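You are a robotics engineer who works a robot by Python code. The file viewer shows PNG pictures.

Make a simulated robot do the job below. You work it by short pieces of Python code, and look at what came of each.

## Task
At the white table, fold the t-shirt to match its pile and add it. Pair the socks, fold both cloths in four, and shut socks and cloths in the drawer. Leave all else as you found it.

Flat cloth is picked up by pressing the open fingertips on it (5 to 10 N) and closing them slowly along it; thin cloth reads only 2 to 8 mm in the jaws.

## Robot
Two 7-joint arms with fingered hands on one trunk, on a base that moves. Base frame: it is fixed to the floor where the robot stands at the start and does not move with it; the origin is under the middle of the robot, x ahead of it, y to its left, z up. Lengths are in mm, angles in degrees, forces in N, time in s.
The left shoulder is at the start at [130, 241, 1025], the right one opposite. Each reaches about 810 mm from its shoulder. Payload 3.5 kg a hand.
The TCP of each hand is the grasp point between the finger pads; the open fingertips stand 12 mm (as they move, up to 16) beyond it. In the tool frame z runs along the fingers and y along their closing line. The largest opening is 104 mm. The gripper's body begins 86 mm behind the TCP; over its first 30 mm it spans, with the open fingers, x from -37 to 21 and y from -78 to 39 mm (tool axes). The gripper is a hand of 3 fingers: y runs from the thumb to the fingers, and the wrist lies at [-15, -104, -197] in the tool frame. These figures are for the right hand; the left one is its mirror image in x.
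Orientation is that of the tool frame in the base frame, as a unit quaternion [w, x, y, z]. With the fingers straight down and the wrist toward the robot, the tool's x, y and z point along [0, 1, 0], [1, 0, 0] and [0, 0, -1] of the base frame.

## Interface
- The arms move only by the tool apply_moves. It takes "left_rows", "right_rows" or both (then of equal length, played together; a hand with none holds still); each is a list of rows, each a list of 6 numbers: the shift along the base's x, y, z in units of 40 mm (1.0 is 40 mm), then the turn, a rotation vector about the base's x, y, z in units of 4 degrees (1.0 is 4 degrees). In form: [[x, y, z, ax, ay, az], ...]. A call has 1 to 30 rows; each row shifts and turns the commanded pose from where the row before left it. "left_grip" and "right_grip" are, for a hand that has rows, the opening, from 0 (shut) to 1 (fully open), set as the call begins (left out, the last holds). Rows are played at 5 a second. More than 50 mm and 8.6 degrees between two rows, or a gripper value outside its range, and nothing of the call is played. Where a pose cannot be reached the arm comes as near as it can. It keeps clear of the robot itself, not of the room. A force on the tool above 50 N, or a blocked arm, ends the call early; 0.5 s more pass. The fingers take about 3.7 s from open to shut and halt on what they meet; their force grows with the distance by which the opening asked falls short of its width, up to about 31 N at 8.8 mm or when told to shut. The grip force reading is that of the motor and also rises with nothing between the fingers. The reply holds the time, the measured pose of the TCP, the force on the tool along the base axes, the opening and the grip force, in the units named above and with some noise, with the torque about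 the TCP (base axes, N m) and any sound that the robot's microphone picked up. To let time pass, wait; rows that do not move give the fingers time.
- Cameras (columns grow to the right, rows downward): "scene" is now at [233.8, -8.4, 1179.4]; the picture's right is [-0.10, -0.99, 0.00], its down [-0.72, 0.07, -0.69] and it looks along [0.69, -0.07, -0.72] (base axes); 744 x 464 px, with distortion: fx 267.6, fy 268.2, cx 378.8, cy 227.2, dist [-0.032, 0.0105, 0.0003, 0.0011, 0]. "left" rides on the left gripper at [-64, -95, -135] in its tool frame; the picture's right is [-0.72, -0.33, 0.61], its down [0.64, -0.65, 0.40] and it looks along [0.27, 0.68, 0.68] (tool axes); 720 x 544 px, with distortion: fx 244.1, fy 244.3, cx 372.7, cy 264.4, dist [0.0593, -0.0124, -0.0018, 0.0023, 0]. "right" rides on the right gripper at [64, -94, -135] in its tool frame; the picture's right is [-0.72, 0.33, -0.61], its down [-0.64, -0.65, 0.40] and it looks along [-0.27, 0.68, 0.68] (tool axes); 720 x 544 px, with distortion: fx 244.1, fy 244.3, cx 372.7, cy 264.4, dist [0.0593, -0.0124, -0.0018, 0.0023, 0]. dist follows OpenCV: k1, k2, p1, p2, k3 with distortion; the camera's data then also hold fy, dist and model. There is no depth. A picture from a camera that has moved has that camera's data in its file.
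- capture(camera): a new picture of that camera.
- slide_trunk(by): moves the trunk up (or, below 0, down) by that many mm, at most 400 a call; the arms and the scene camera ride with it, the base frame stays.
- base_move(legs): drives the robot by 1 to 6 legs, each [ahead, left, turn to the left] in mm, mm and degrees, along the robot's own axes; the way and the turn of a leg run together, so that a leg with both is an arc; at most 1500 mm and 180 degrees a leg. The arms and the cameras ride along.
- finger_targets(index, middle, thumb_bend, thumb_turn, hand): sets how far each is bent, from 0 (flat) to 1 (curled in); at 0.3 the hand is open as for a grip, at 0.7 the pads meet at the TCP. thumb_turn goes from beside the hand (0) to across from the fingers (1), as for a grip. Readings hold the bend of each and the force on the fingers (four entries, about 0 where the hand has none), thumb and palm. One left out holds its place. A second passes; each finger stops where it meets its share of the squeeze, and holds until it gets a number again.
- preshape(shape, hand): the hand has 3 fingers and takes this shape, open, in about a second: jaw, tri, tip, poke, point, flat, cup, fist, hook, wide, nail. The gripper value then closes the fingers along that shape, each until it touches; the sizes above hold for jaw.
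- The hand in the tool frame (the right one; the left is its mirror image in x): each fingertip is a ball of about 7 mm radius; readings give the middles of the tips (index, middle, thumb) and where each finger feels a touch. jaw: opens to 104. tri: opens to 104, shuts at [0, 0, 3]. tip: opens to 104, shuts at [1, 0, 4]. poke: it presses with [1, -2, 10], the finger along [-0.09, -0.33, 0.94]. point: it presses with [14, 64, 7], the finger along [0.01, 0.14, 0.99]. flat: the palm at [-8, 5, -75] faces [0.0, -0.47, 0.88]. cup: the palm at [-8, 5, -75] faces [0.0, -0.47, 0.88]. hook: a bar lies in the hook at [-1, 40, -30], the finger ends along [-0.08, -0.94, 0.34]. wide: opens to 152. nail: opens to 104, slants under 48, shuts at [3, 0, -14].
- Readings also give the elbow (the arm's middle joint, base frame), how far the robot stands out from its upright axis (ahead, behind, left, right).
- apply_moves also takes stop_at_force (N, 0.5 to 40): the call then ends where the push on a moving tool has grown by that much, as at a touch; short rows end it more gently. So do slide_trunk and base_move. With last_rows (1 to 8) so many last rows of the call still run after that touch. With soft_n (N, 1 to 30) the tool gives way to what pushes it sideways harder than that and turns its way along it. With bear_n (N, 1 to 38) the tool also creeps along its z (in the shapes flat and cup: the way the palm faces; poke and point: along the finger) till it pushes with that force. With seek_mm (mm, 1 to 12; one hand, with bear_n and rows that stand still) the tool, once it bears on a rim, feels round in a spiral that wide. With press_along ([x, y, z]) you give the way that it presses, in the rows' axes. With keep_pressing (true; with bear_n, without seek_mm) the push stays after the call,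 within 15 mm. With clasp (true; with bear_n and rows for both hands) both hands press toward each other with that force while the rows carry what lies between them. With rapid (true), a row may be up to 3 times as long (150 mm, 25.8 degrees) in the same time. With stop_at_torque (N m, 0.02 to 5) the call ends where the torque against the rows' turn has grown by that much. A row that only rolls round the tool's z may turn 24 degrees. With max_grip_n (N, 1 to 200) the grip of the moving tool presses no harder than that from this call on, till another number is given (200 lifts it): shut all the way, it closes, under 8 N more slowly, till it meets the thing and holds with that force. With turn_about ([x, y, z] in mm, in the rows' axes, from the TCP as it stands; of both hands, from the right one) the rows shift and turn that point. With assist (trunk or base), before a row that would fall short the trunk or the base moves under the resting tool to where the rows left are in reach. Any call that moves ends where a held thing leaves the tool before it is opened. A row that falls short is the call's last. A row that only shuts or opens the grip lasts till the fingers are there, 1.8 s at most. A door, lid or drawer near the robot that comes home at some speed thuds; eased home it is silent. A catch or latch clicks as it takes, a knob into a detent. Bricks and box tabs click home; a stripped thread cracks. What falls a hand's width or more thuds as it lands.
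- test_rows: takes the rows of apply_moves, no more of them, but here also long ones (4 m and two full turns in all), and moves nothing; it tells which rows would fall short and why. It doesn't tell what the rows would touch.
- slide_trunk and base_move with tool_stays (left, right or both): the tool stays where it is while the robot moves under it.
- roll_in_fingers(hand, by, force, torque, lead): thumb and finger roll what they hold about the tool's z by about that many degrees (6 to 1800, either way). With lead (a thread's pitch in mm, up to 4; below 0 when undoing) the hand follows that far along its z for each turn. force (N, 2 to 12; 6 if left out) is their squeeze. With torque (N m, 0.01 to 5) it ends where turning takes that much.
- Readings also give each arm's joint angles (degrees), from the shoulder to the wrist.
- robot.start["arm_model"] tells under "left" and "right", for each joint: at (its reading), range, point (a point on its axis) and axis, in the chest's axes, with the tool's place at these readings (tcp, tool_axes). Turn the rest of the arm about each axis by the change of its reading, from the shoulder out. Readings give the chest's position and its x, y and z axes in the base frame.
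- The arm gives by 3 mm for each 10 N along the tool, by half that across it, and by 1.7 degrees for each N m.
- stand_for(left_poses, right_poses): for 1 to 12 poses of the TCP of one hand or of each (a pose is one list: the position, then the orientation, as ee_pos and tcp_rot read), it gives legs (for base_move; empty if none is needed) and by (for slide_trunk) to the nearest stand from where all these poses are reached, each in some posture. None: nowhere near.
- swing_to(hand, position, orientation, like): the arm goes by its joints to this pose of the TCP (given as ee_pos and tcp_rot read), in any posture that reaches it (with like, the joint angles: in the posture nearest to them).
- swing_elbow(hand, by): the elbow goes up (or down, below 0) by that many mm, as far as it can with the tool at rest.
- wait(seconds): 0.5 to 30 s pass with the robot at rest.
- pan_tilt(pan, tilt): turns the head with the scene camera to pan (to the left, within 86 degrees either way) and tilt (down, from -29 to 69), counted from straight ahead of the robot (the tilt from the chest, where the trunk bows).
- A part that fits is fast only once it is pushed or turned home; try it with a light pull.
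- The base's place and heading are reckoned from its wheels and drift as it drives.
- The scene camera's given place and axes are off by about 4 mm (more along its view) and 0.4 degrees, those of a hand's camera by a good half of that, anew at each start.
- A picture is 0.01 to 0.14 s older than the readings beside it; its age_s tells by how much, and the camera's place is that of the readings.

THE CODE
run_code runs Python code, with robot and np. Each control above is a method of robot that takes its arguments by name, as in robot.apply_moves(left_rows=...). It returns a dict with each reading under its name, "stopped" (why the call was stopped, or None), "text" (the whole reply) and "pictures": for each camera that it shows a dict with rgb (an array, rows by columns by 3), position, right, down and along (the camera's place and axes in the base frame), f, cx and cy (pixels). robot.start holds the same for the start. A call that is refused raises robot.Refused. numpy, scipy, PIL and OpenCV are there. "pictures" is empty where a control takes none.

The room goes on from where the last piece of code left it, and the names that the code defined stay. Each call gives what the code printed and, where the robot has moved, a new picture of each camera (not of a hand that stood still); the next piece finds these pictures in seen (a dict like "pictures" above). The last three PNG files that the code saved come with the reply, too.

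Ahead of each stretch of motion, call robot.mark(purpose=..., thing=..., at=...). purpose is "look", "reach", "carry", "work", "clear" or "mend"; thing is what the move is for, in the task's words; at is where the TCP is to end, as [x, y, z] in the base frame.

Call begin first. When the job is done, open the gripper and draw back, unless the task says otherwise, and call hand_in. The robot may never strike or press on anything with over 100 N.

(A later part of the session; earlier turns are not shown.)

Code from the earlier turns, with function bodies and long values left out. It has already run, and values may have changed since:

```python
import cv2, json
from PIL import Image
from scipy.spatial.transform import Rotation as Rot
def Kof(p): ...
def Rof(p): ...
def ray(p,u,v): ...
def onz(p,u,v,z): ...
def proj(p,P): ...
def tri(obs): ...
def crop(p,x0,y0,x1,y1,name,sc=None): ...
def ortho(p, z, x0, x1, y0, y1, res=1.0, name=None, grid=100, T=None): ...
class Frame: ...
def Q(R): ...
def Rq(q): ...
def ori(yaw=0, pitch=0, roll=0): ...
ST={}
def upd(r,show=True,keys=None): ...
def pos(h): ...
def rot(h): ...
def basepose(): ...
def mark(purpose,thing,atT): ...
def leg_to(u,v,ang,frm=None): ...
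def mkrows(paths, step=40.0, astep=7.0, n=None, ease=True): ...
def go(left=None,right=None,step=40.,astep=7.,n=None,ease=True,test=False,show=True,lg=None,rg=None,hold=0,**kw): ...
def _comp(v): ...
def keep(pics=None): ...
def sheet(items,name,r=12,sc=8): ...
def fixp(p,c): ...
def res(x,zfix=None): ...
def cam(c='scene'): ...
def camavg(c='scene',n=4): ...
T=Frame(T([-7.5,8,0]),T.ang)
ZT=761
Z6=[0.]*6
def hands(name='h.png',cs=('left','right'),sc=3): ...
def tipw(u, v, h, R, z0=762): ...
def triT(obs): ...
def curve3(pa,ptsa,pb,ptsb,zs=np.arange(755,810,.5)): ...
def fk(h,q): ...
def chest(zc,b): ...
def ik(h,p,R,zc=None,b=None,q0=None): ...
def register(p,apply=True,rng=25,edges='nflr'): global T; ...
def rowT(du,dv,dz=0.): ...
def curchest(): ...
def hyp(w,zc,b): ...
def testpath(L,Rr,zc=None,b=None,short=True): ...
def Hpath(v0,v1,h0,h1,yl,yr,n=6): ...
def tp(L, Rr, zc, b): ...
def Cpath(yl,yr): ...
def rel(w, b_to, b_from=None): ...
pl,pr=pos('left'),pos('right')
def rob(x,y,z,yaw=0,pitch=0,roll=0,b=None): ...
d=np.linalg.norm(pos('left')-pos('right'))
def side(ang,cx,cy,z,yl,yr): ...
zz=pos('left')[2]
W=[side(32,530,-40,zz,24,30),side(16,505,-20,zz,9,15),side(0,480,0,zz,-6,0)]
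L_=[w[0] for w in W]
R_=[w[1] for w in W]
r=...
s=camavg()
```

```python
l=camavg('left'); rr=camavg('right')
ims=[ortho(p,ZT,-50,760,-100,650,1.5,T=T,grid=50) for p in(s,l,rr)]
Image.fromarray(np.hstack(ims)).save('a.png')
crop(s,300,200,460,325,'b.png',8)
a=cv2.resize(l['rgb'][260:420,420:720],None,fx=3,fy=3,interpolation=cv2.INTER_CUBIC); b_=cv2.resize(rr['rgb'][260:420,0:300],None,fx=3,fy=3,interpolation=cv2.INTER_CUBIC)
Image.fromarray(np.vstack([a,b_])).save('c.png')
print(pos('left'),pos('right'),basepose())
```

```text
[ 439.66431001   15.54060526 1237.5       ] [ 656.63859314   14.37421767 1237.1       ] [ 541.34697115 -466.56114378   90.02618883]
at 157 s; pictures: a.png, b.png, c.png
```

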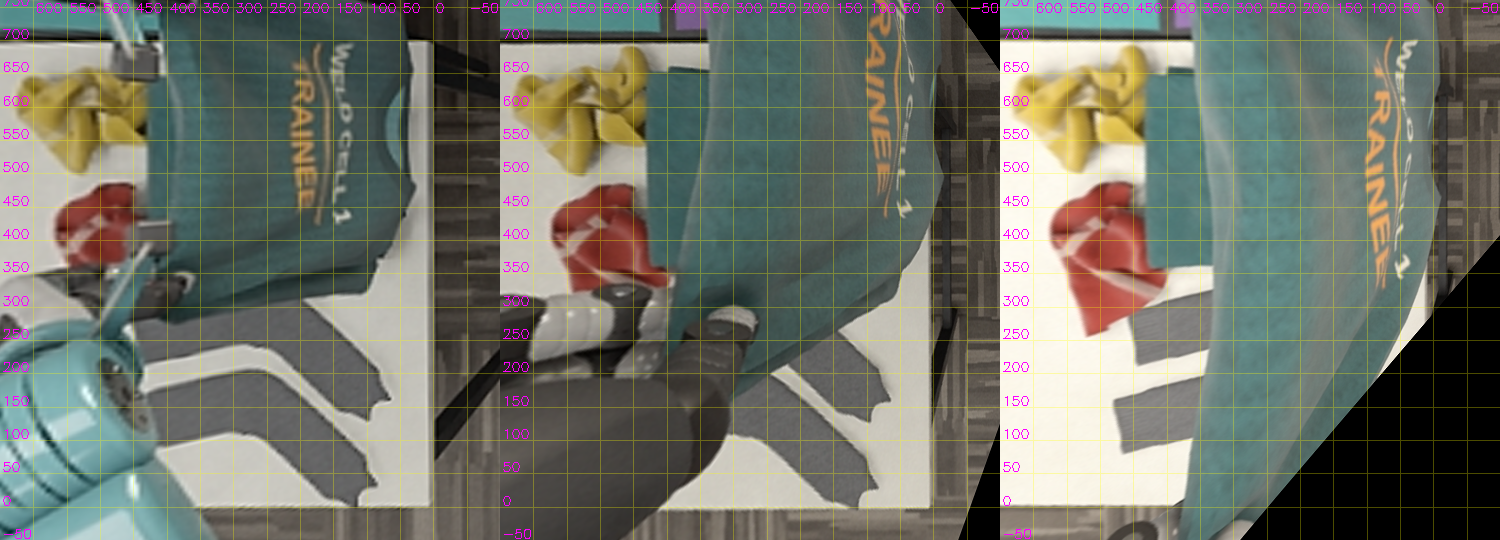

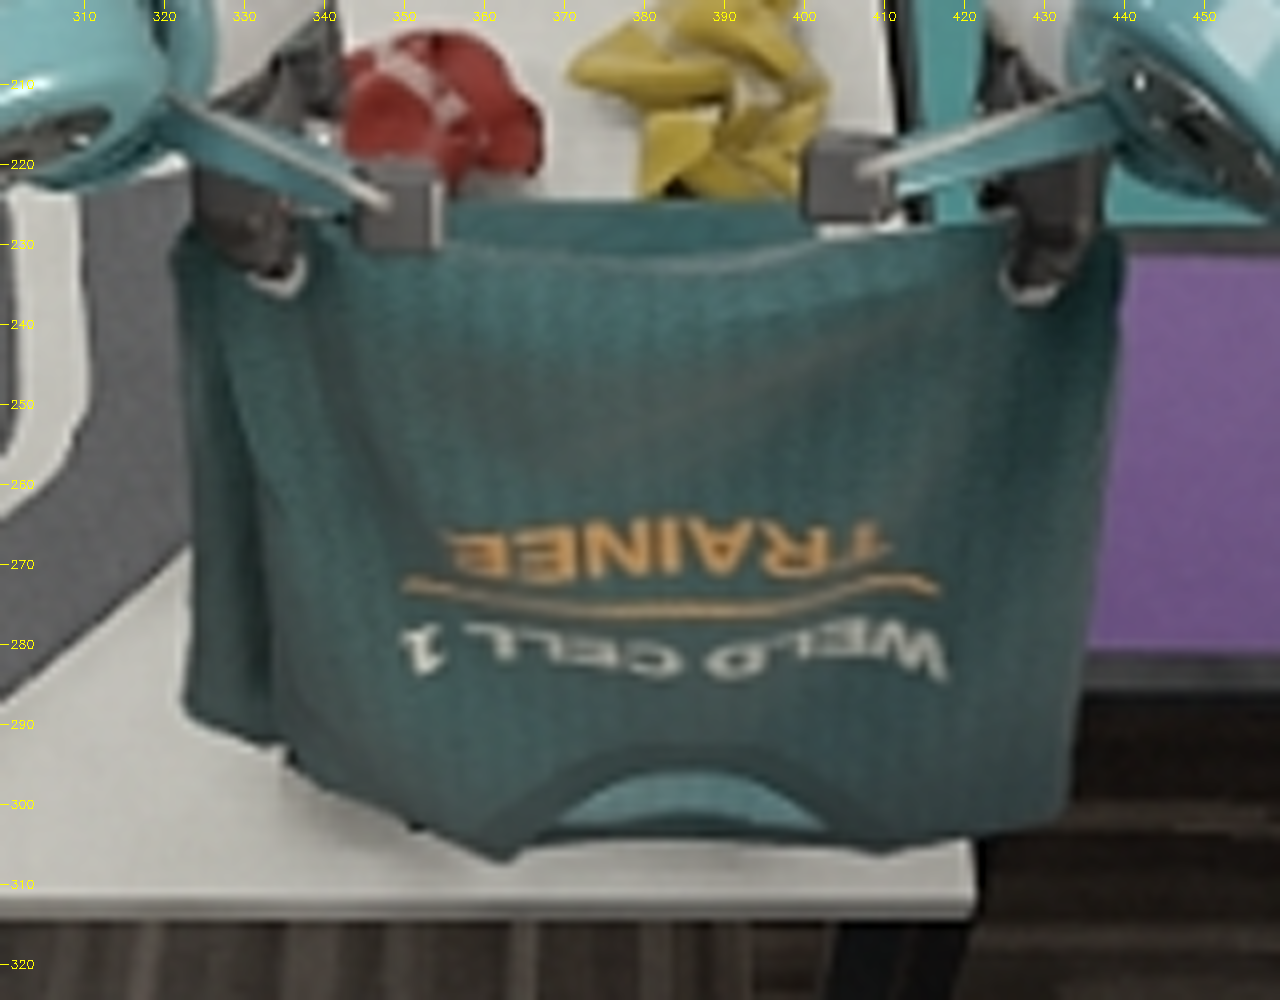

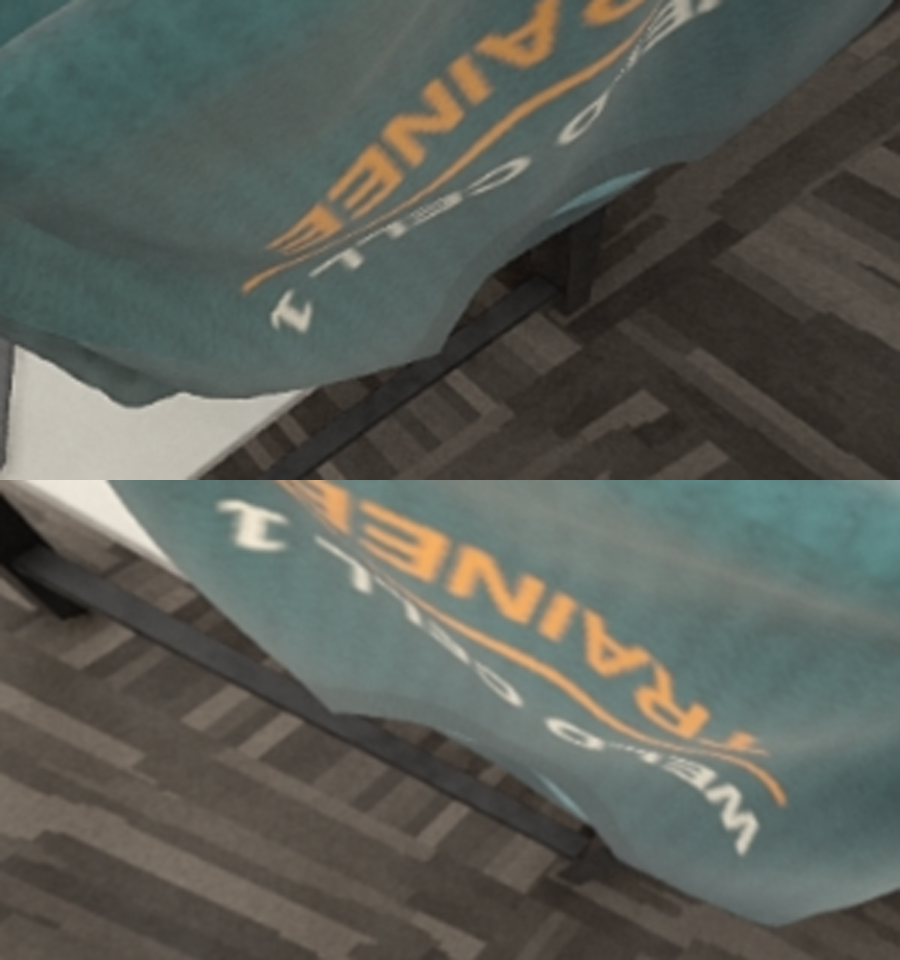

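```python
print('tipA',triT([(s,362,307),(l,567,377.5),(rr,111,337.5)]))
print('tipB',triT([(s,409.5,306),(l,652,313),(rr,206,385.5)]))
print('sh B',triT([(s,432.5,301),(rr,259,408.5)]))
print('sh A',triT([(s,335,294),(l,482,391)]))
print('hem A',triT([(s,322.5,288.5),(l,463,395.5)]))
print('line ends',triT([(s,350,272.3),(l,501,357)]),triT([(s,417,273.5),(rr,262,368.5)]))
a=ortho(l,793,330,700,300,460,.5,T=T,grid=20); b_=ortho(rr,793,330,700,300,460,.5,T=T,grid=20); c_=ortho(s,793,330,700,300,460,.5,T=T,grid=20)
Image.fromarray(np.hstack([a,b_,c_])).save('a.png')
```

```text
tipA (array([492.5, -29.4, 896.9]), [4.2, 3.7, 3.1])
tipB (array([632.7, -25. , 892. ]), [8.4, 3.8, 5.4])
sh B (array([709. , -21.3, 924.3]), [1.7, 1.7])
sh A (array([393. ,  12.7, 904.9]), [5.4, 5.4])
hem A (array([360.5,  21.1, 923.4]), [1.5, 1.5])
line ends (array([ 464.3,  -12.2, 1086.3]), [0.6, 0.6]) (array([ 646.5,  -11.9, 1080.3]), [0.8, 0.8])
at 157 s; pictures: a.png
```

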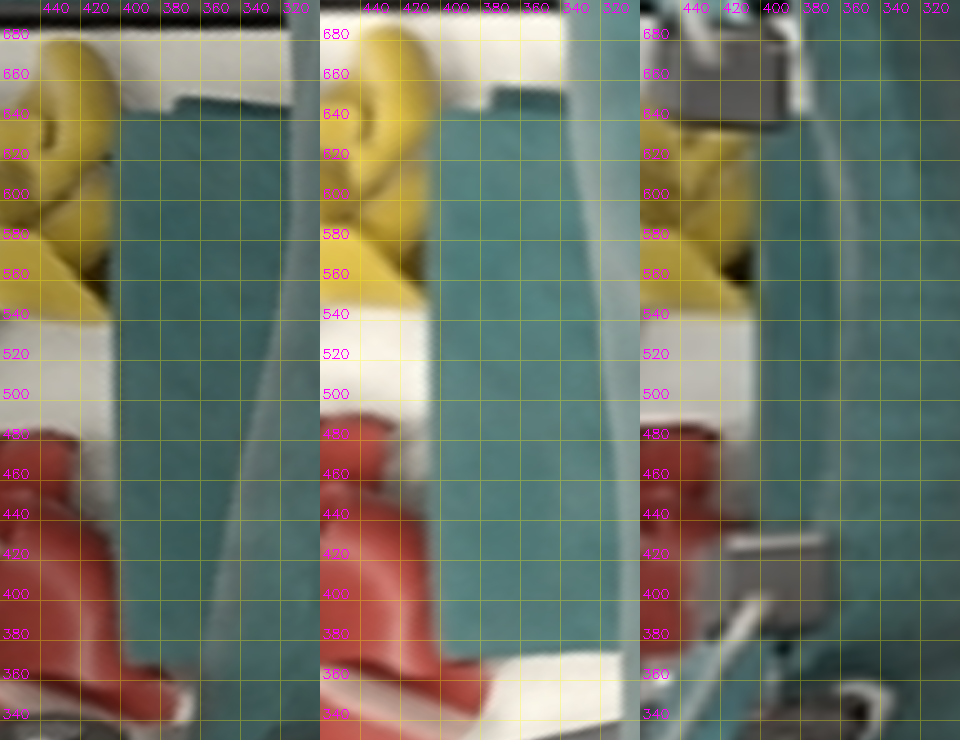

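```python
mark('carry','t-shirt',[507,391,815])
b=basepose(); print(b)
L_=[([b[0]-d/2,-125,1108],ori(86))]; R_=[([b[0]+d/2,-125,1108],ori(90))]
t=go(left=L_,right=R_,test=True)
# rest of the path, tested for the later stands
def both(v,z,pt=0,uc=507): return ([uc-d/2,v,z],ori(86,pt)),([uc+d/2,v,z],ori(90,pt))
W1=[both(85,1108),both(160,1034),both(235,962)]; W2=[both(235,962),both(310,890),both(391,815)]
print(tp([w[0] for w in W1],[w[1] for w in W1],1572,[507,-245,90]),tp([w[0] for w in W2],[w[1] for w in W2],1200,[507,-245,90]))
if 'every row is in reach' in t['text']:
    r=go(left=L_,right=R_,step=22)
    s=camavg()
    print(ST['left_fingertips'],ST['right_fingertips'])
    ortho(s,793,300,720,-20,460,.5,'a.png',T=T,grid=20)
```

```text
[ 541.34697115 -466.56114378   90.02618883]
TEST 6 every row is in reach
left fingertips at the last pose, as now bent (base frame): [[1091.0, -470.0, 1104.0], [1073.0, -474.0, 1104.0], [1090.0, -488.0, 1105.0]]
right fingertips at the last pose, as now bent (base frame): [[1284.0, -413.0, 1104.0], [1301.0, -405.0, 1105.0], [1295.0, -426.0, 1105.0]]
[] []
t 160.1 stopped: None
  left T [ 431.9 -125.4 1107.5] F [-0.2, 0.1, -0.4] gap 2.2 gf 21.7 elb [ 146. -315. 1347.] q [29.2, 36.1, -78.0, 114.8, -0.2, -75.5, 77.3]
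  right T [ 649.1 -125.5 1107.4] F [-0.6, 0.0, 0.0] gap 0.0 gf 21.7 elb [ 896. -387. 1297.] q [9.1, 26.5, -54.1, 114.2, -8.8, -77.4, 59.9]
  > left joints allow a turn about the tool's z of: [70.0, -70.0]
  > right joints allow a turn about the tool's z of: [60.0, -250.0]
[[-7.3, 7.4, 4.0], [11.1, 8.2, 3.9], [-1.9, -9.8, 2.7]] [[7.3, 2.8, 4.5], [-10.8, 4.8, 2.2], [1.4, -12.8, 3.4]]
at 160 s; pictures: scene, right, left, a.png
```

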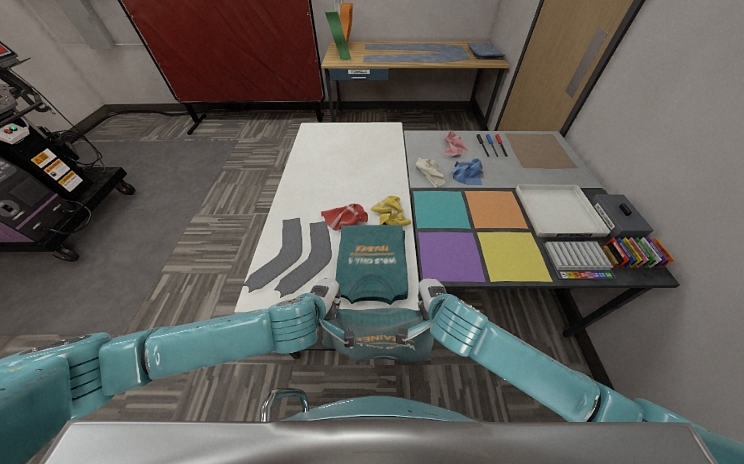

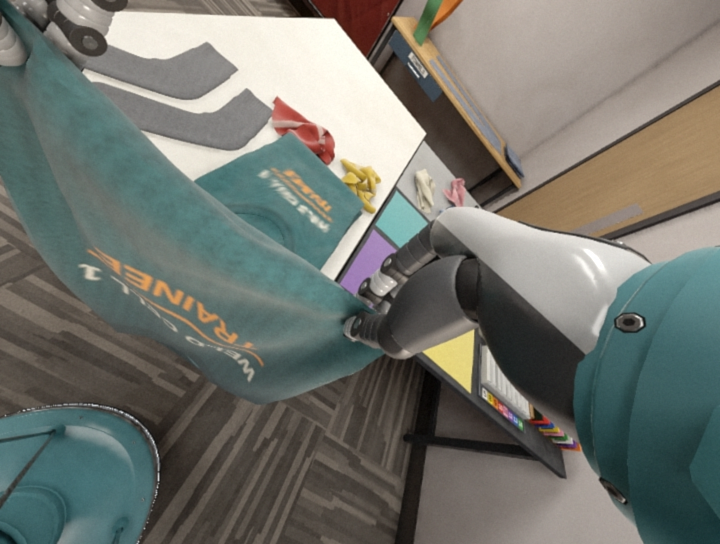

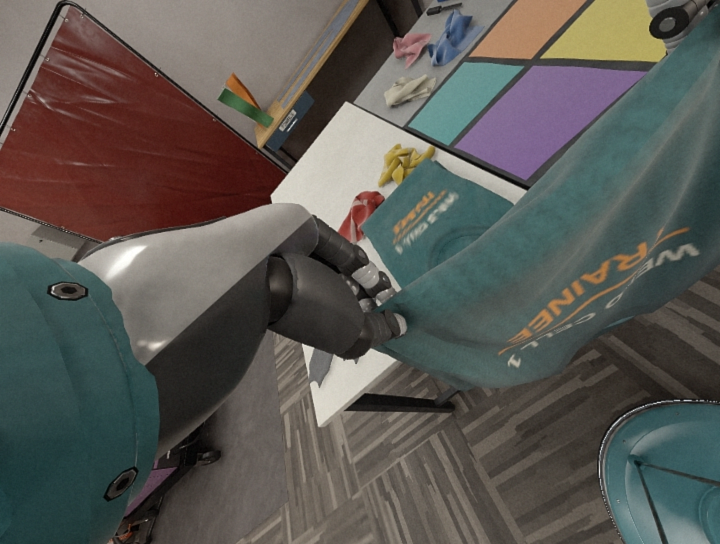

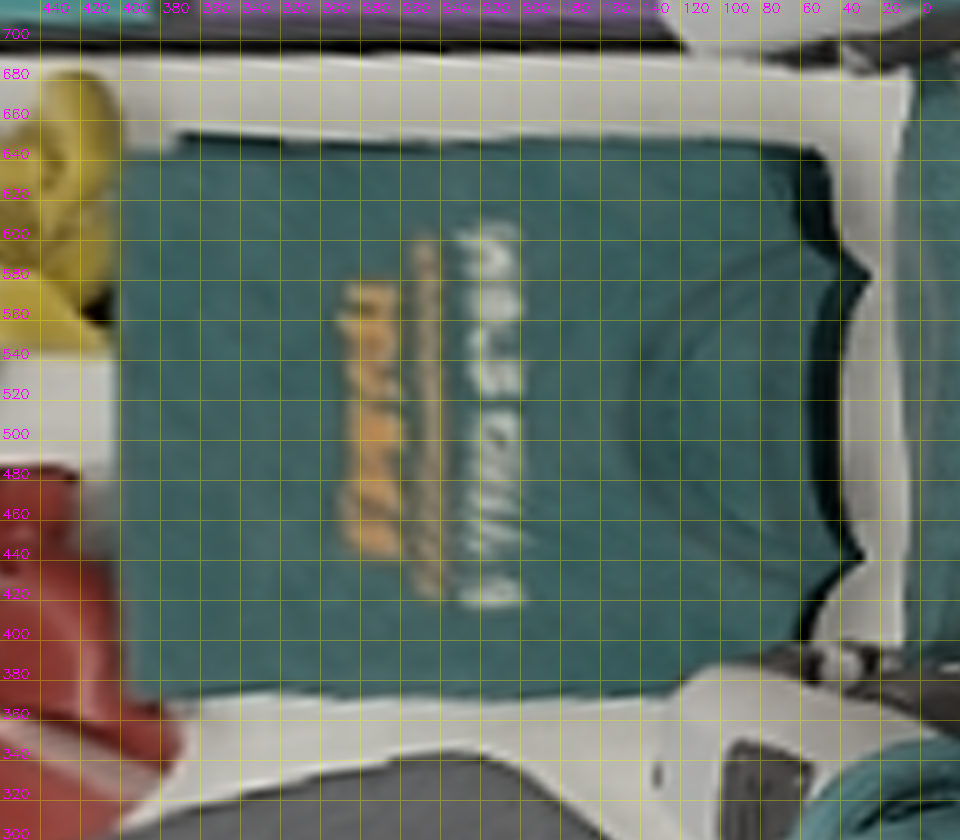

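```python
mark('carry','t-shirt',[508,391,815])
r=upd(robot.base_move(legs=[leg_to(508,-255,90)])); print(basepose())
s=camavg(); register(s,edges='nfl')
if not r['stopped']:
    W=[both(160,1034,uc=508),both(232,964,uc=508)]
    r=go(left=[w[0] for w in W],right=[w[1] for w in W],step=22)
s=camavg(); ortho(s,805,300,720,-60,460,.5,'a.png',T=T,grid=20)
```

```text
t 162.4 stopped: None
  left T [ 398.8   84.  1107.2] F [-0.4, -0.5, -0.9] gap 2.2 gf 22.0 elb [ 113. -106. 1347.] q [29.2, 36.1, -78.0, 114.8, -0.2, -75.5, 77.3]
  right T [ 615.9   83.1 1107.3] F [-0.5, -0.2, -0.3] gap 0.0 gf 22.2 elb [ 862. -180. 1297.] q [9.1, 26.5, -54.1, 114.3, -8.7, -77.4, 59.9]
[ 504.75902044 -258.50369531   90.12618883]
reg [-1.02 -2.03  0.07] {'n': (45, -1.5), 'f': (37, -2.5), 'l': (33, -0.2)}
t 165.8 stopped: None
  left T [399.2 230.8 964.5] F [-0.4, -1.2, -0.8] gap 2.2 gf 22.5 elb [ 245.  -48. 1335.] q [37.2, 9.7, -77.7, 44.3, 5.3, -32.4, 70.4]
  right T [616.2 231.5 964.5] F [-0.6, -0.5, -0.4] gap 0.0 gf 22.3 elb [ 747.  -76. 1316.] q [29.3, 4.0, -52.8, 42.5, -6.5, -34.8, 58.2]
  > left joints allow a turn about the tool's z of: [20.0, -40.0]
  > right joints allow a turn about the tool's z of: [30.0, -20.0]
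at 166 s; pictures: scene, right, left, a.png
```

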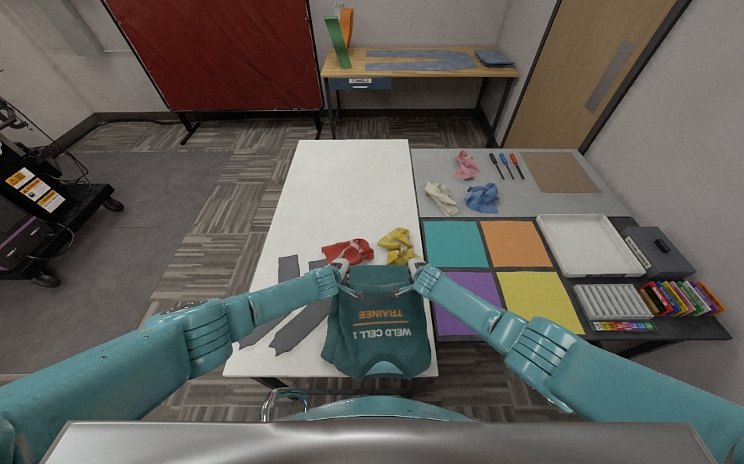

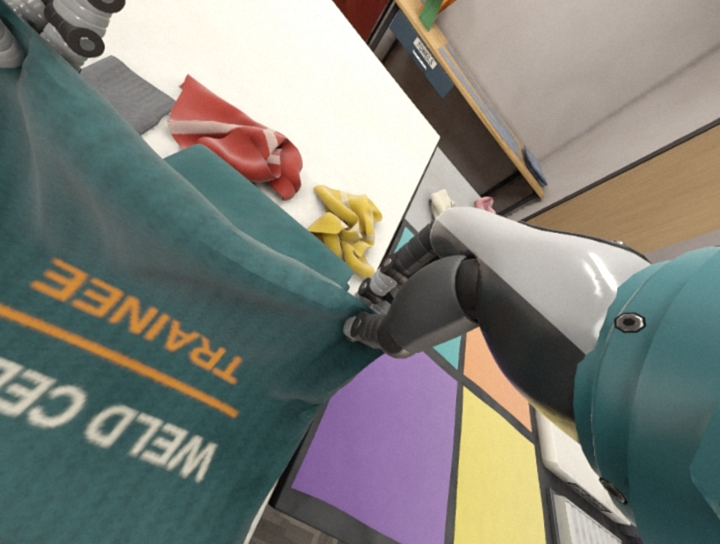

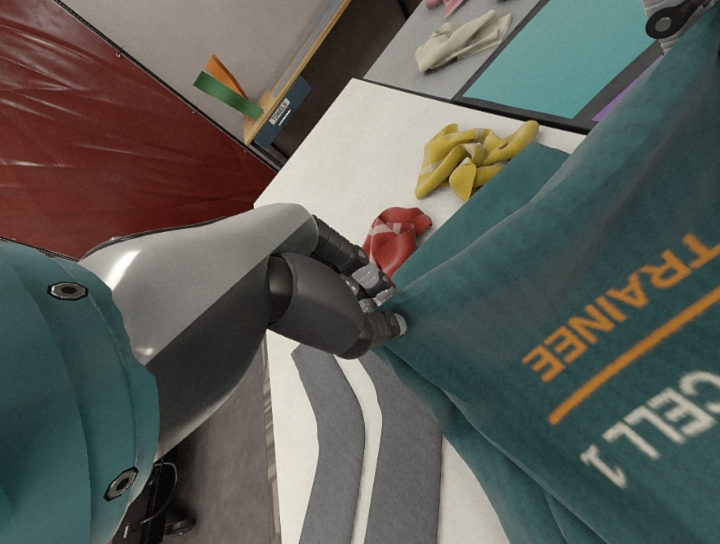

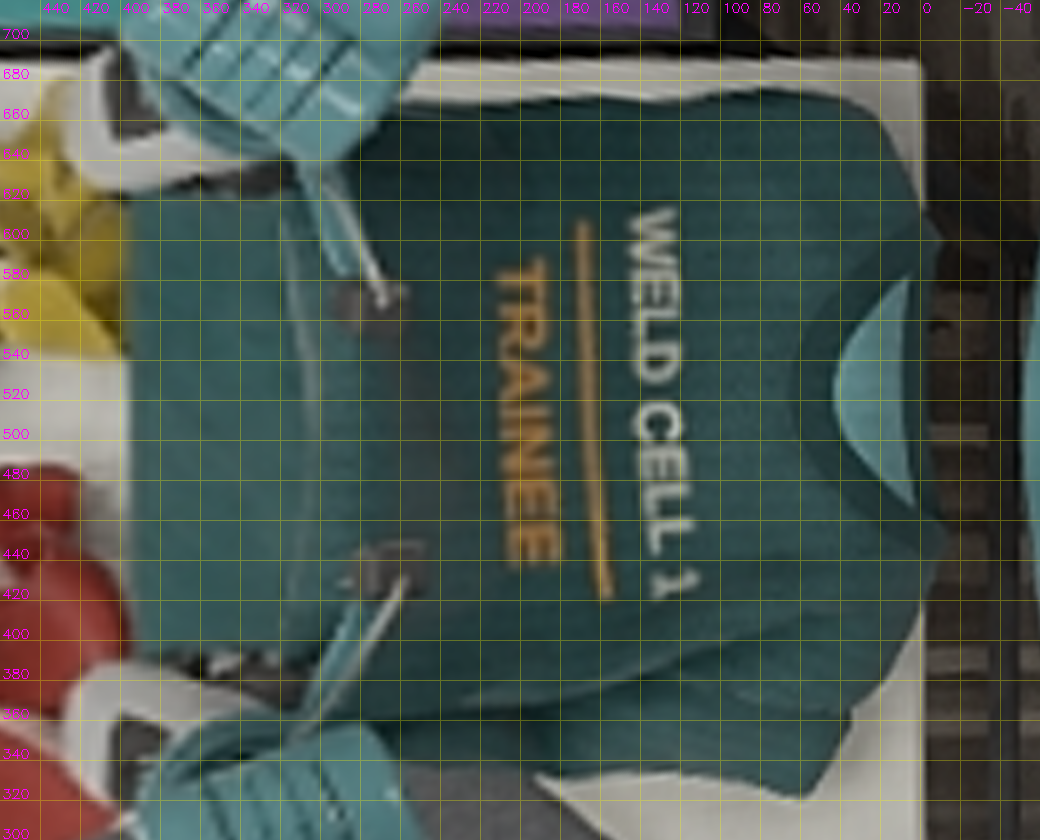

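```python
mark('carry','t-shirt',[508,391,815])
r=upd(robot.slide_trunk(by=-370,tool_stays='both'))
if not r['stopped']:
    W=[both(315,888,4,508),both(370,838,10,508),both(394,818,14,508)]
    t=go(left=[w[0] for w in W],right=[w[1] for w in W],test=True)
    if 'every row is in reach' in t['text']:
        r=go(left=[w[0] for w in W],right=[w[1] for w in W],step=22)
s=camavg(); ortho(s,810,280,720,-60,460,.5,'a.png',T=T,grid=20)
```

```text
t 172.3 stopped: None
  left T [399.8 231.5 964.3] F [-0.2, -0.4, -0.8] gap 2.2 gf 22.2 elb [ 124.   45. 1073.] q [65.8, 33.2, -61.8, 120.4, 35.8, -96.5, 64.7]
  right T [616.6 231.3 964.5] F [0.3, -0.2, -0.1] gap 0.0 gf 22.2 elb [827.  15. 995.] q [48.5, 18.6, -41.2, 119.7, 17.9, -109.2, 47.7]
TEST 7 every row is in reach
left fingertips at the last pose, as now bent (base frame): [[903.0, 13.0, 816.0], [885.0, 10.0, 816.0], [902.0, -4.0, 813.0]]
right fingertips at the last pose, as now bent (base frame): [[1096.0, 71.0, 815.0], [1113.0, 78.0, 816.0], [1107.0, 58.0, 812.0]]
t 175.2 stopped: None
  left T [400.4 391.  824.3] F [-0.4, -5.1, 9.0] gap 2.2 gf 22.1 elb [ 184.   45. 1027.] q [59.0, 21.2, -68.5, 74.8, 11.6, -53.0, 60.7]
  right T [614.7 392.  825.2] F [3.3, -6.6, 12.4] gap 0.0 gf 21.7 elb [791.  15. 983.] q [47.6, 11.8, -46.2, 73.5, 0.4, -57.3, 47.0]
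  > left joints allow a turn about the tool's z of: [40.0, -80.0]
  > right joints allow a turn about the tool's z of: [70.0, -80.0]
at 175 s; pictures: scene, right, left, a.png
```

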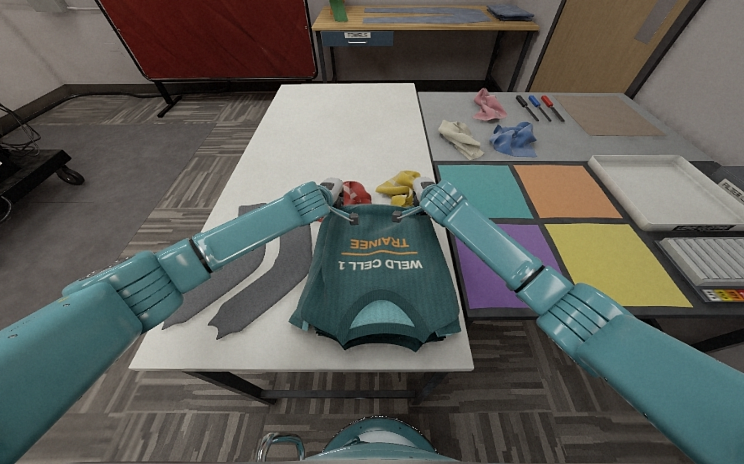

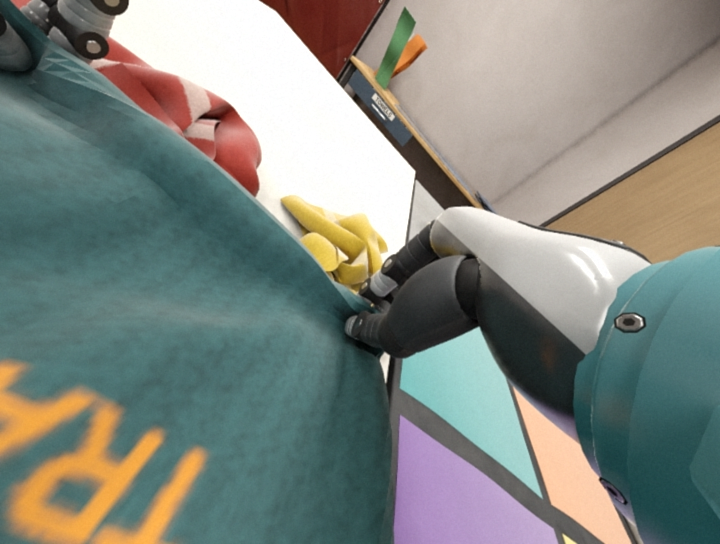

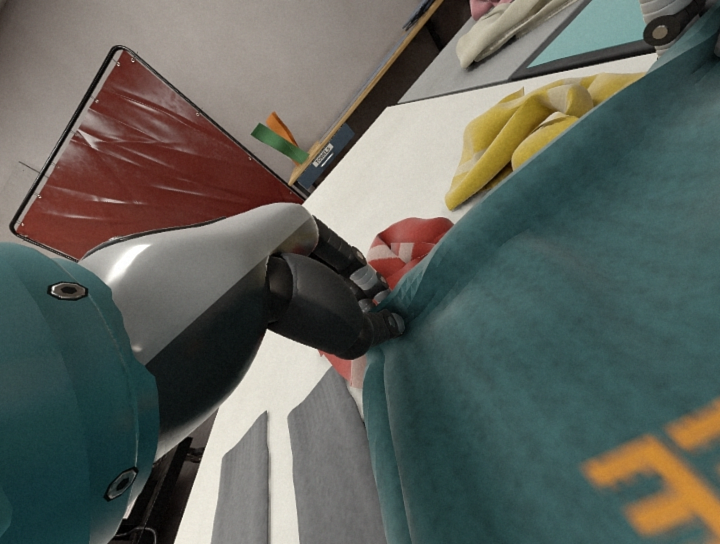

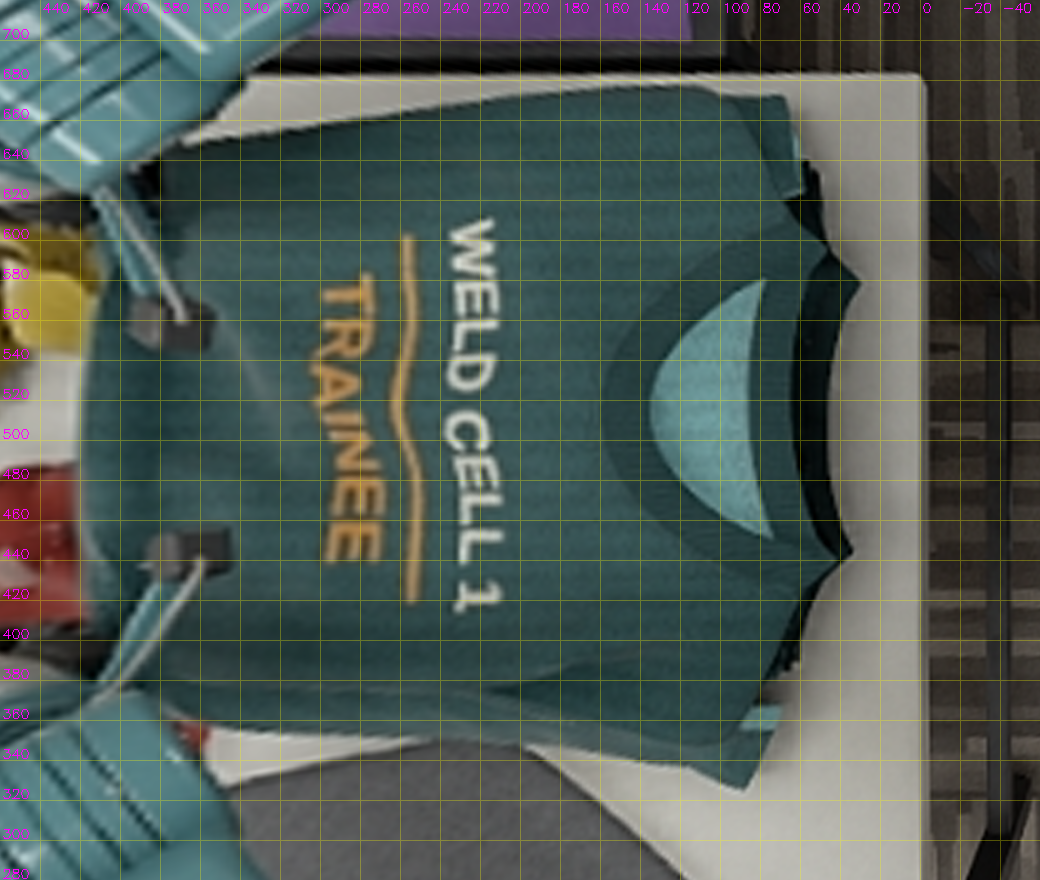

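```python
mark('mend','t-shirt',[295,1000,790])
W=[both(385,845,10,508),both(300,905,3,508),both(235,965,0,508)]
r=go(left=[w[0] for w in W],right=[w[1] for w in W],step=28)
if not r['stopped']:
    r=upd(robot.slide_trunk(by=290))
print(ST['left_fingertips'],ST['right_fingertips'],ST['chest position'])
# test the slanted lay-down for later
def slant(v,z): return ([78,v-7,z],ori(82)),([295,v+7,z],ori(90))
for zc,vs,zs,vr in((1490,(1330,1250,1170),(1125,1030,950),960),(1490,(1330,1250,1170),(1125,1030,950),940),(1220,(1170,1090,1000),(950,870,792),780),(1220,(1170,1090,1000),(950,870,792),760)):
    W=[slant(v,z) for v,z in zip(vs,zs)]
    print(zc,vr,tp([w[0] for w in W],[w[1] for w in W],zc,[-245,vr,45]))
```

```text
t 177.9 stopped: None
  left T [398.4 237.9 958.6] F [-0.3, -0.3, -0.8] gap 2.2 gf 21.7 elb [ 126.   44. 1068.] q [65.4, 32.9, -61.7, 119.2, 34.6, -96.1, 64.1]
  right T [618.6 237.  957. ] F [-1.1, 0.1, -0.7] gap 0.0 gf 21.9 elb [826.  14. 990.] q [47.9, 18.3, -40.8, 118.5, 16.6, -108.1, 46.8]
  > left joints allow a turn about the tool's z of: [220.0, -110.0]
  > right joints allow a turn about the tool's z of: [10.0, -220.0]
t 182.1 stopped: None
  left T [ 398.4  238.1 1248. ] F [-0.3, -0.8, -1.1] gap 2.2 gf 22.1 elb [ 173.   -7. 1315.] q [48.6, 22.3, -45.7, 108.3, 25.1, -97.6, 46.6]
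  right T [ 618.1  237.5 1246.3] F [-1.1, -0.6, -2.1] gap 0.0 gf 22.5 elb [ 785.  -29. 1274.] q [39.4, 9.8, -32.3, 107.6, 9.4, -103.8, 34.6]
[[-5.2, 7.2, 4.0], [10.5, 7.5, 4.4], [-1.0, -9.7, 3.4]] [[5.8, 4.1, 5.1], [-11.2, 4.2, 3.5], [0.0, -13.8, 3.2]] [1197.2, -581.3, 1491.5]
1490 960 [('left', 'row 4 ', "the arm would meet the robot's body", '38.0'), ('right', 'row 2 ', 'the arm is stretched', '8.0')]
1490 940 [('left', 'row 4 ', "the arm would meet the robot's body", '37.0'), ('right', 'row 2, 3 ', 'the arm is stretched', '24.0')]
1220 780 []
1220 760 []
at 182 s; pictures: scene, right, left
```

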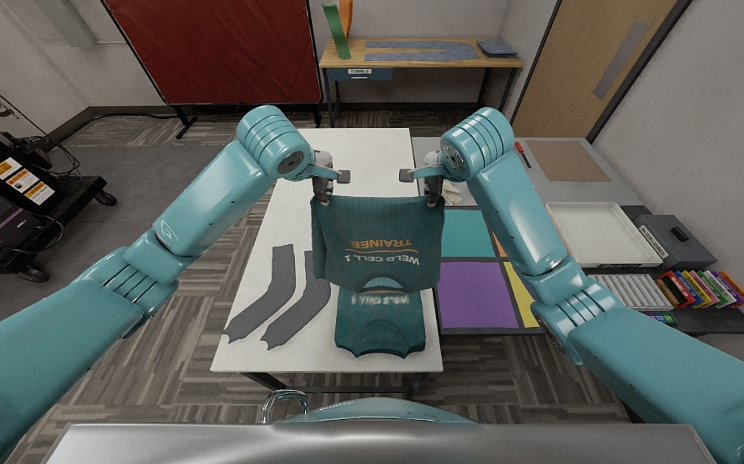

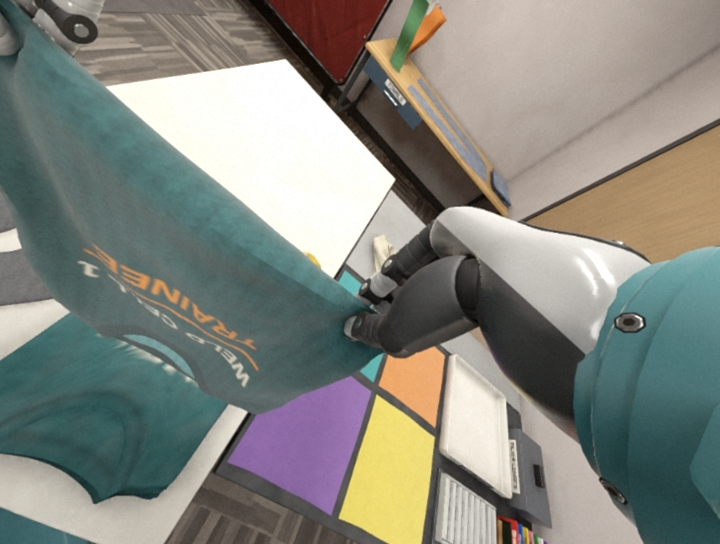

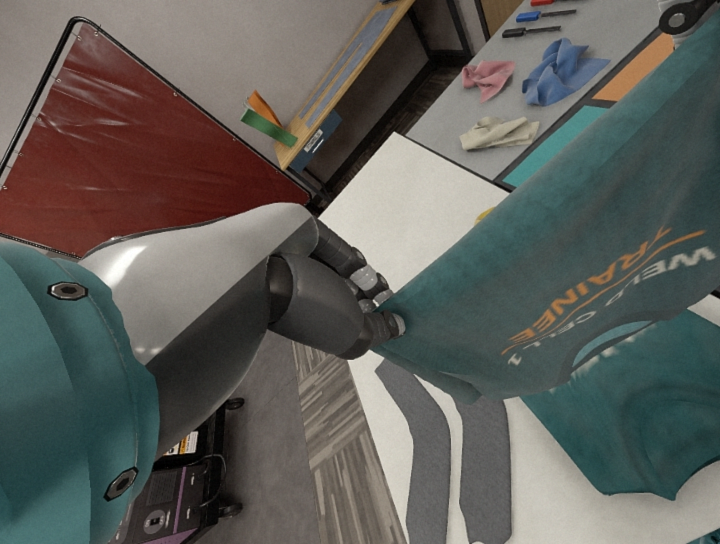

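```python
def slant(v,z): return ([100,v-5,z],ori(84)),([317,v+5,z],ori(90))
for zc,vs,zs,vr in((1330,(1275,1210,1145),(1085,1022,960),900),(1200,(1145,1050,965),(960,868,790),760)):
    W=[slant(v,z) for v,z in zip(vs,zs)]
    print(zc,vr,tp([w[0] for w in W],[w[1] for w in W],zc,[-225,vr,45]))
mark('mend','t-shirt',[317,970,790])
wp=[[480,-430,90],[20,-490,90],[-335,-300,80],[-335,400,55],[-260,900,45],[-225,1035,45]]
b=basepose(); legs=[]
for w in wp: legs.append(leg_to(*w,frm=b)); b=np.array(w,float)
r=upd(robot.base_move(legs=legs)); print(basepose())
s=camavg(); register(s,rng=40,edges='nfl'); register(s,rng=15,edges='nfl'); print(basepose(),pos('left'),pos('right'))
print(ST['left_fingertips'],ST['right_fingertips'])
```

```text
1330 900 []
1200 760 []
t 196.5 stopped: None
  left T [  41.3 1456.9 1247.8] F [-0.6, -0.5, -1.2] gap 2.2 gf 21.7 elb [-291. 1441. 1316.] q [48.8, 22.3, -45.8, 108.2, 25.1, -97.9, 46.6]
  right T [ 196.7 1301.5 1246.8] F [-0.8, 0.6, -0.7] gap 0.0 gf 22.1 elb [ 127.  994. 1274.] q [39.5, 9.7, -32.2, 107.6, 9.6, -104.1, 34.5]
[-232.95092221 1025.79558939   44.95866207]
reg [ 2.15 -1.83 -0.09] {'n': (14, 0.5), 'f': (3, 3.6), 'l': (21, -0.0)}
reg [-0.07  0.08 -0.02] {'n': (13, -0.1), 'f': (3, -7.9), 'l': (17, 0.0)}
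[-235.64481451 1026.51640054   45.05971361] [  37.82808616 1458.06277418 1247.8       ] [ 193.51330922 1302.93008478 1246.8       ]
[[-5.2, 7.2, 4.0], [10.6, 7.3, 3.4], [-1.8, -10.4, 3.5]] [[5.2, 4.5, 4.3], [-10.9, 5.8, 3.5], [-0.3, -13.5, 3.6]]
at 197 s; pictures: scene, right, left
```

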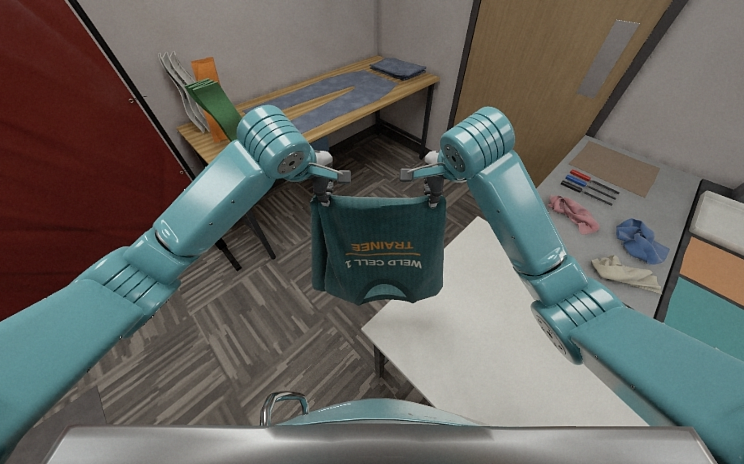

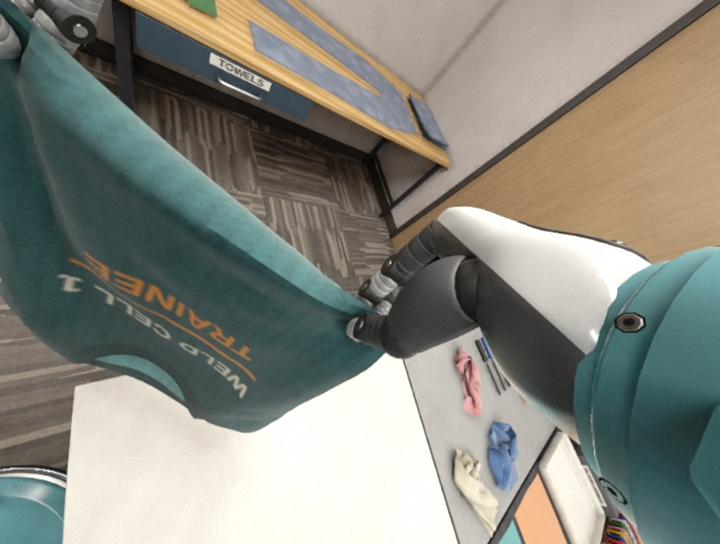

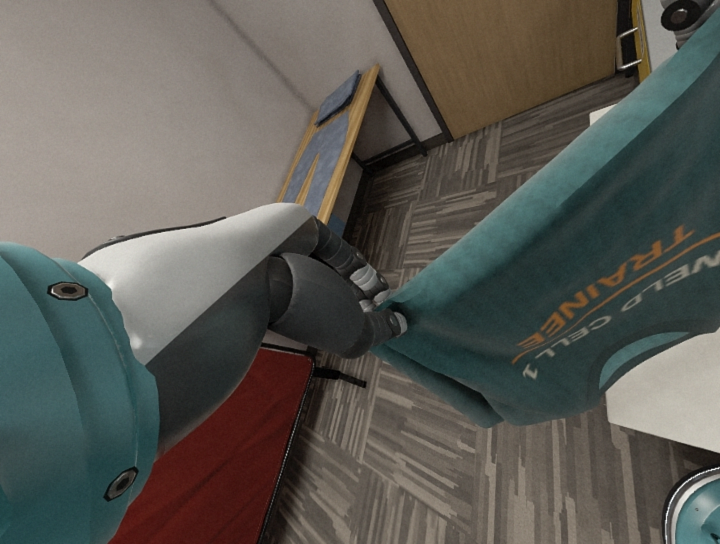

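```python
d=218.
def pairW(uc,vc,ang,z,yl,yr):
    e=np.array([np.cos(np.radians(ang)),np.sin(np.radians(ang))])*d/2   # from left to right hand
    return ([uc-e[0],vc-e[1],z],ori(yl)),([uc+e[0],vc+e[1],z],ori(yr))
W=[pairW(145,1390,-30,1247,56,60),pairW(172,1400,-14,1247,70,75),pairW(198,1406,2.5,1247,84,90)]
L_=[w[0] for w in W]; R_=[w[1] for w in W]
t=go(left=L_,right=R_,test=True)
if 'every row is in reach' in t['text']:
    r=go(left=L_,right=R_,step=22,astep=4)
    r=upd(robot.slide_trunk(by=-160))
    r=upd(robot.base_move(legs=[leg_to(-225,893,45)])); print(basepose())
    W=[slant(v,z) for v,z in ((1210,1022),(1148,960))]
    t=go(left=[w[0] for w in W],right=[w[1] for w in W],test=True)
    if 'every row is in reach' in t['text']:
        r=go(left=[w[0] for w in W],right=[w[1] for w in W],step=22)
```

```text
TEST 8 every row is in reach
left fingertips at the last pose, as now bent (base frame): [[304.0, 876.0, 1244.0], [288.0, 873.0, 1244.0], [304.0, 859.0, 1245.0]]
right fingertips at the last pose, as now bent (base frame): [[497.0, 945.0, 1244.0], [513.0, 952.0, 1245.0], [509.0, 931.0, 1245.0]]
t 203.1 stopped: None
  left T [  89.  1400.6 1247.8] F [-1.3, 1.0, -0.6] gap 2.2 gf 21.5 elb [-185. 1418. 1395.] q [70.3, 5.2, -73.8, 86.8, 31.6, -115.2, 103.0]
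  right T [ 306.3 1409.8 1247.5] F [0.9, -0.5, -1.5] gap 0.0 gf 21.9 elb [ 164. 1077. 1415.] q [70.9, 3.9, -29.5, 35.4, 49.1, -69.9, -33.0]
  > left joints allow a turn about the tool's z of: [180.0, -70.0]
  > right joints allow a turn about the tool's z of: [70.0, -10.0]
t 205.7 stopped: None
  left T [  88.6 1400.2 1088.5] F [-1.3, 1.4, -0.4] gap 2.2 gf 21.8 elb [-176. 1437. 1248.] q [76.0, 6.8, -78.3, 90.6, 38.0, -115.4, 108.6]
  right T [ 306.3 1409.4 1087.9] F [0.9, 0.0, -1.2] gap 0.0 gf 22.2 elb [ 169. 1079. 1223.] q [66.9, 3.5, -20.8, 47.4, 40.1, -76.7, -30.6]
t 207.4 stopped: None
  left T [  98.  1266.3 1088.4] F [-2.2, 0.4, -0.4] gap 2.2 gf 22.4 elb [-167. 1304. 1247.] q [75.9, 7.0, -78.3, 91.1, 37.7, -115.4, 108.9]
  right T [ 315.8 1276.  1087.8] F [1.7, -0.6, -0.9] gap 0.0 gf 22.1 elb [ 179.  946. 1222.] q [66.8, 3.6, -20.7, 47.6, 40.1, -76.6, -30.6]
[-221.98710821  895.19451715   44.75971361]
TEST 6 every row is in reach
left fingertips at the last pose, as now bent (base frame): [[392.0, 635.0, 956.0], [376.0, 633.0, 956.0], [391.0, 618.0, 957.0]]
right fingertips at the last pose, as now bent (base frame): [[585.0, 705.0, 956.0], [600.0, 711.0, 957.0], [595.0, 690.0, 957.0]]
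t 209.8 stopped: None
  left T [ 100.3 1143.3  960. ] F [-1.5, 0.7, 0.2] gap 2.2 gf 22.1 elb [-129. 1227. 1199.] q [67.2, -8.4, -96.9, 81.6, 36.9, -108.4, 128.7]
  right T [ 316.8 1153.6  959.8] F [1.4, 0.2, -1.1] gap 0.0 gf 22.6 elb [ 170.  825. 1111.] q [38.6, 18.4, -17.8, 74.6, 46.1, -73.5, -33.5]
  > left joints allow a turn about the tool's z of: [110.0, -40.0]
  > right joints allow a turn about the tool's z of: [50.0, -50.0]
at 210 s; pictures: scene, right, left
```

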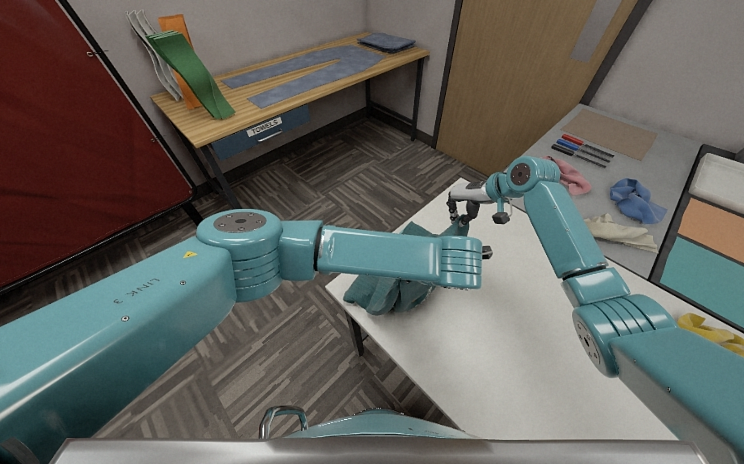

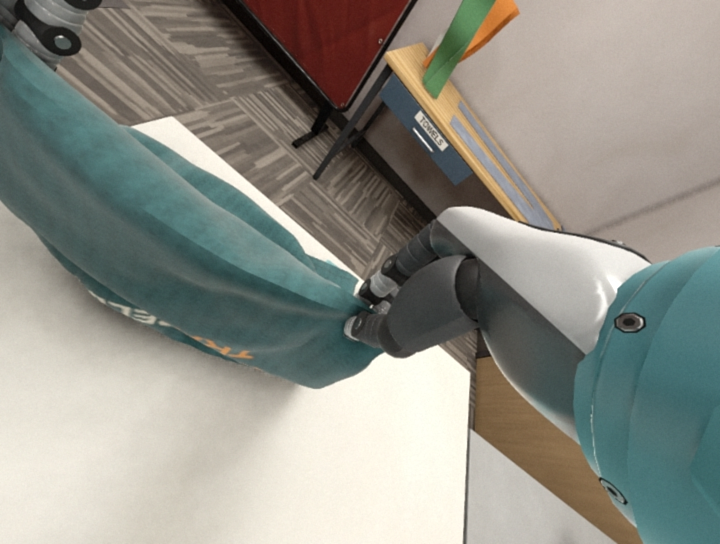

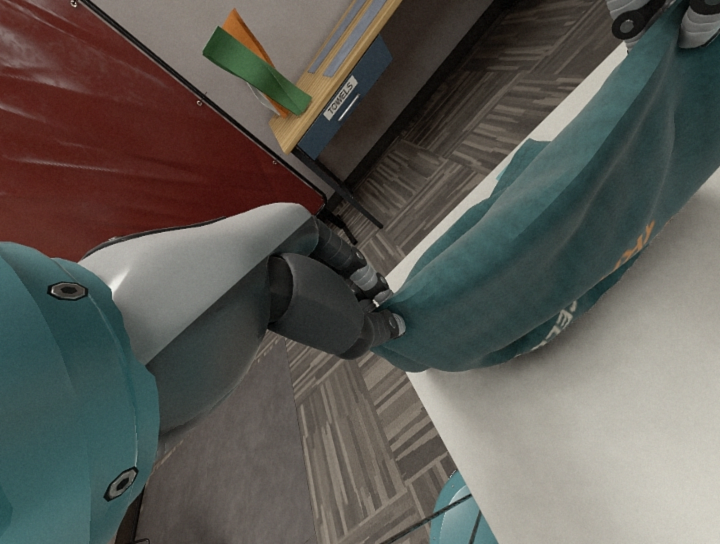

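```python
mark('mend','t-shirt',[317,965,790])
r=upd(robot.base_move(legs=[leg_to(-225,745,45)],tool_stays='both')); print(basepose())
r=upd(robot.slide_trunk(by=-130,tool_stays='both'))
W=[slant(v,z) for v,z in ((1050,866),(985,808),(958,786))]
t=go(left=[w[0] for w in W],right=[w[1] for w in W],test=True)
if 'every row is in reach' in t['text']:
    r=go(left=[w[0] for w in W],right=[w[1] for w in W],step=22)
l=cam('left'); rr=cam('right')
a=ortho(l,ZT+15,-20,420,880,1400,.66,T=T,grid=50); b_=ortho(rr,ZT+15,-20,420,880,1400,.66,T=T,grid=50)
Image.fromarray(np.hstack([a,b_])).save('b.png')
```

```text
t 213.2 stopped: None
  left T [  98.5 1145.9  959.6] F [-1.3, 0.5, -0.1] gap 2.2 gf 22.0 elb [-169. 1172. 1212.] q [70.4, 3.9, -94.5, 80.3, 36.0, -98.8, 118.2]
  right T [ 315.2 1156.2  960. ] F [1.8, -0.2, -1.1] gap 0.0 gf 21.9 elb [ 164.  830. 1190.] q [60.4, 2.7, -21.7, 33.4, 43.5, -59.6, -42.2]
  > cut short: leg 1
[-228.11326659  785.22793048   45.35971361]
t 215.9 stopped: None
  left T [  98.8 1145.6  960.5] F [-1.0, 0.5, 0.0] gap 2.2 gf 22.2 elb [-145. 1217. 1145.] q [87.3, 6.7, -86.5, 97.2, 48.7, -115.3, 120.7]
  right T [ 315.4 1156.4  960.7] F [1.4, 0.2, -0.8] gap 0.0 gf 22.8 elb [ 202.  827. 1053.] q [63.8, 8.5, -21.3, 66.2, 41.2, -83.7, -24.1]
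TEST 8 every row is in reach
left fingertips at the last pose, as now bent (base frame): [[449.0, 454.0, 781.0], [433.0, 451.0, 781.0], [448.0, 436.0, 782.0]]
right fingertips at the last pose, as now bent (base frame): [[642.0, 522.0, 781.0], [658.0, 528.0, 782.0], [653.0, 508.0, 782.0]]
t 219.4 stopped: None
  left T [ 99.9 953.3 785.4] F [-1.5, 1.5, 1.7] gap 2.2 gf 22.3 elb [-116. 1054. 1014.] q [55.9, -19.7, -96.7, 73.9, 23.0, -113.0, 130.3]
  right T [317.  963.2 785.5] F [0.7, 0.4, 1.8] gap 0.0 gf 22.1 elb [171. 632. 956.] q [24.7, 30.8, -13.8, 90.8, 53.9, -69.2, -34.4]
  > left joints allow a turn about the tool's z of: [140.0, 0.0]
  > right joints allow a turn about the tool's z of: [50.0, -100.0]
at 219 s; pictures: scene, right, left, b.png
```

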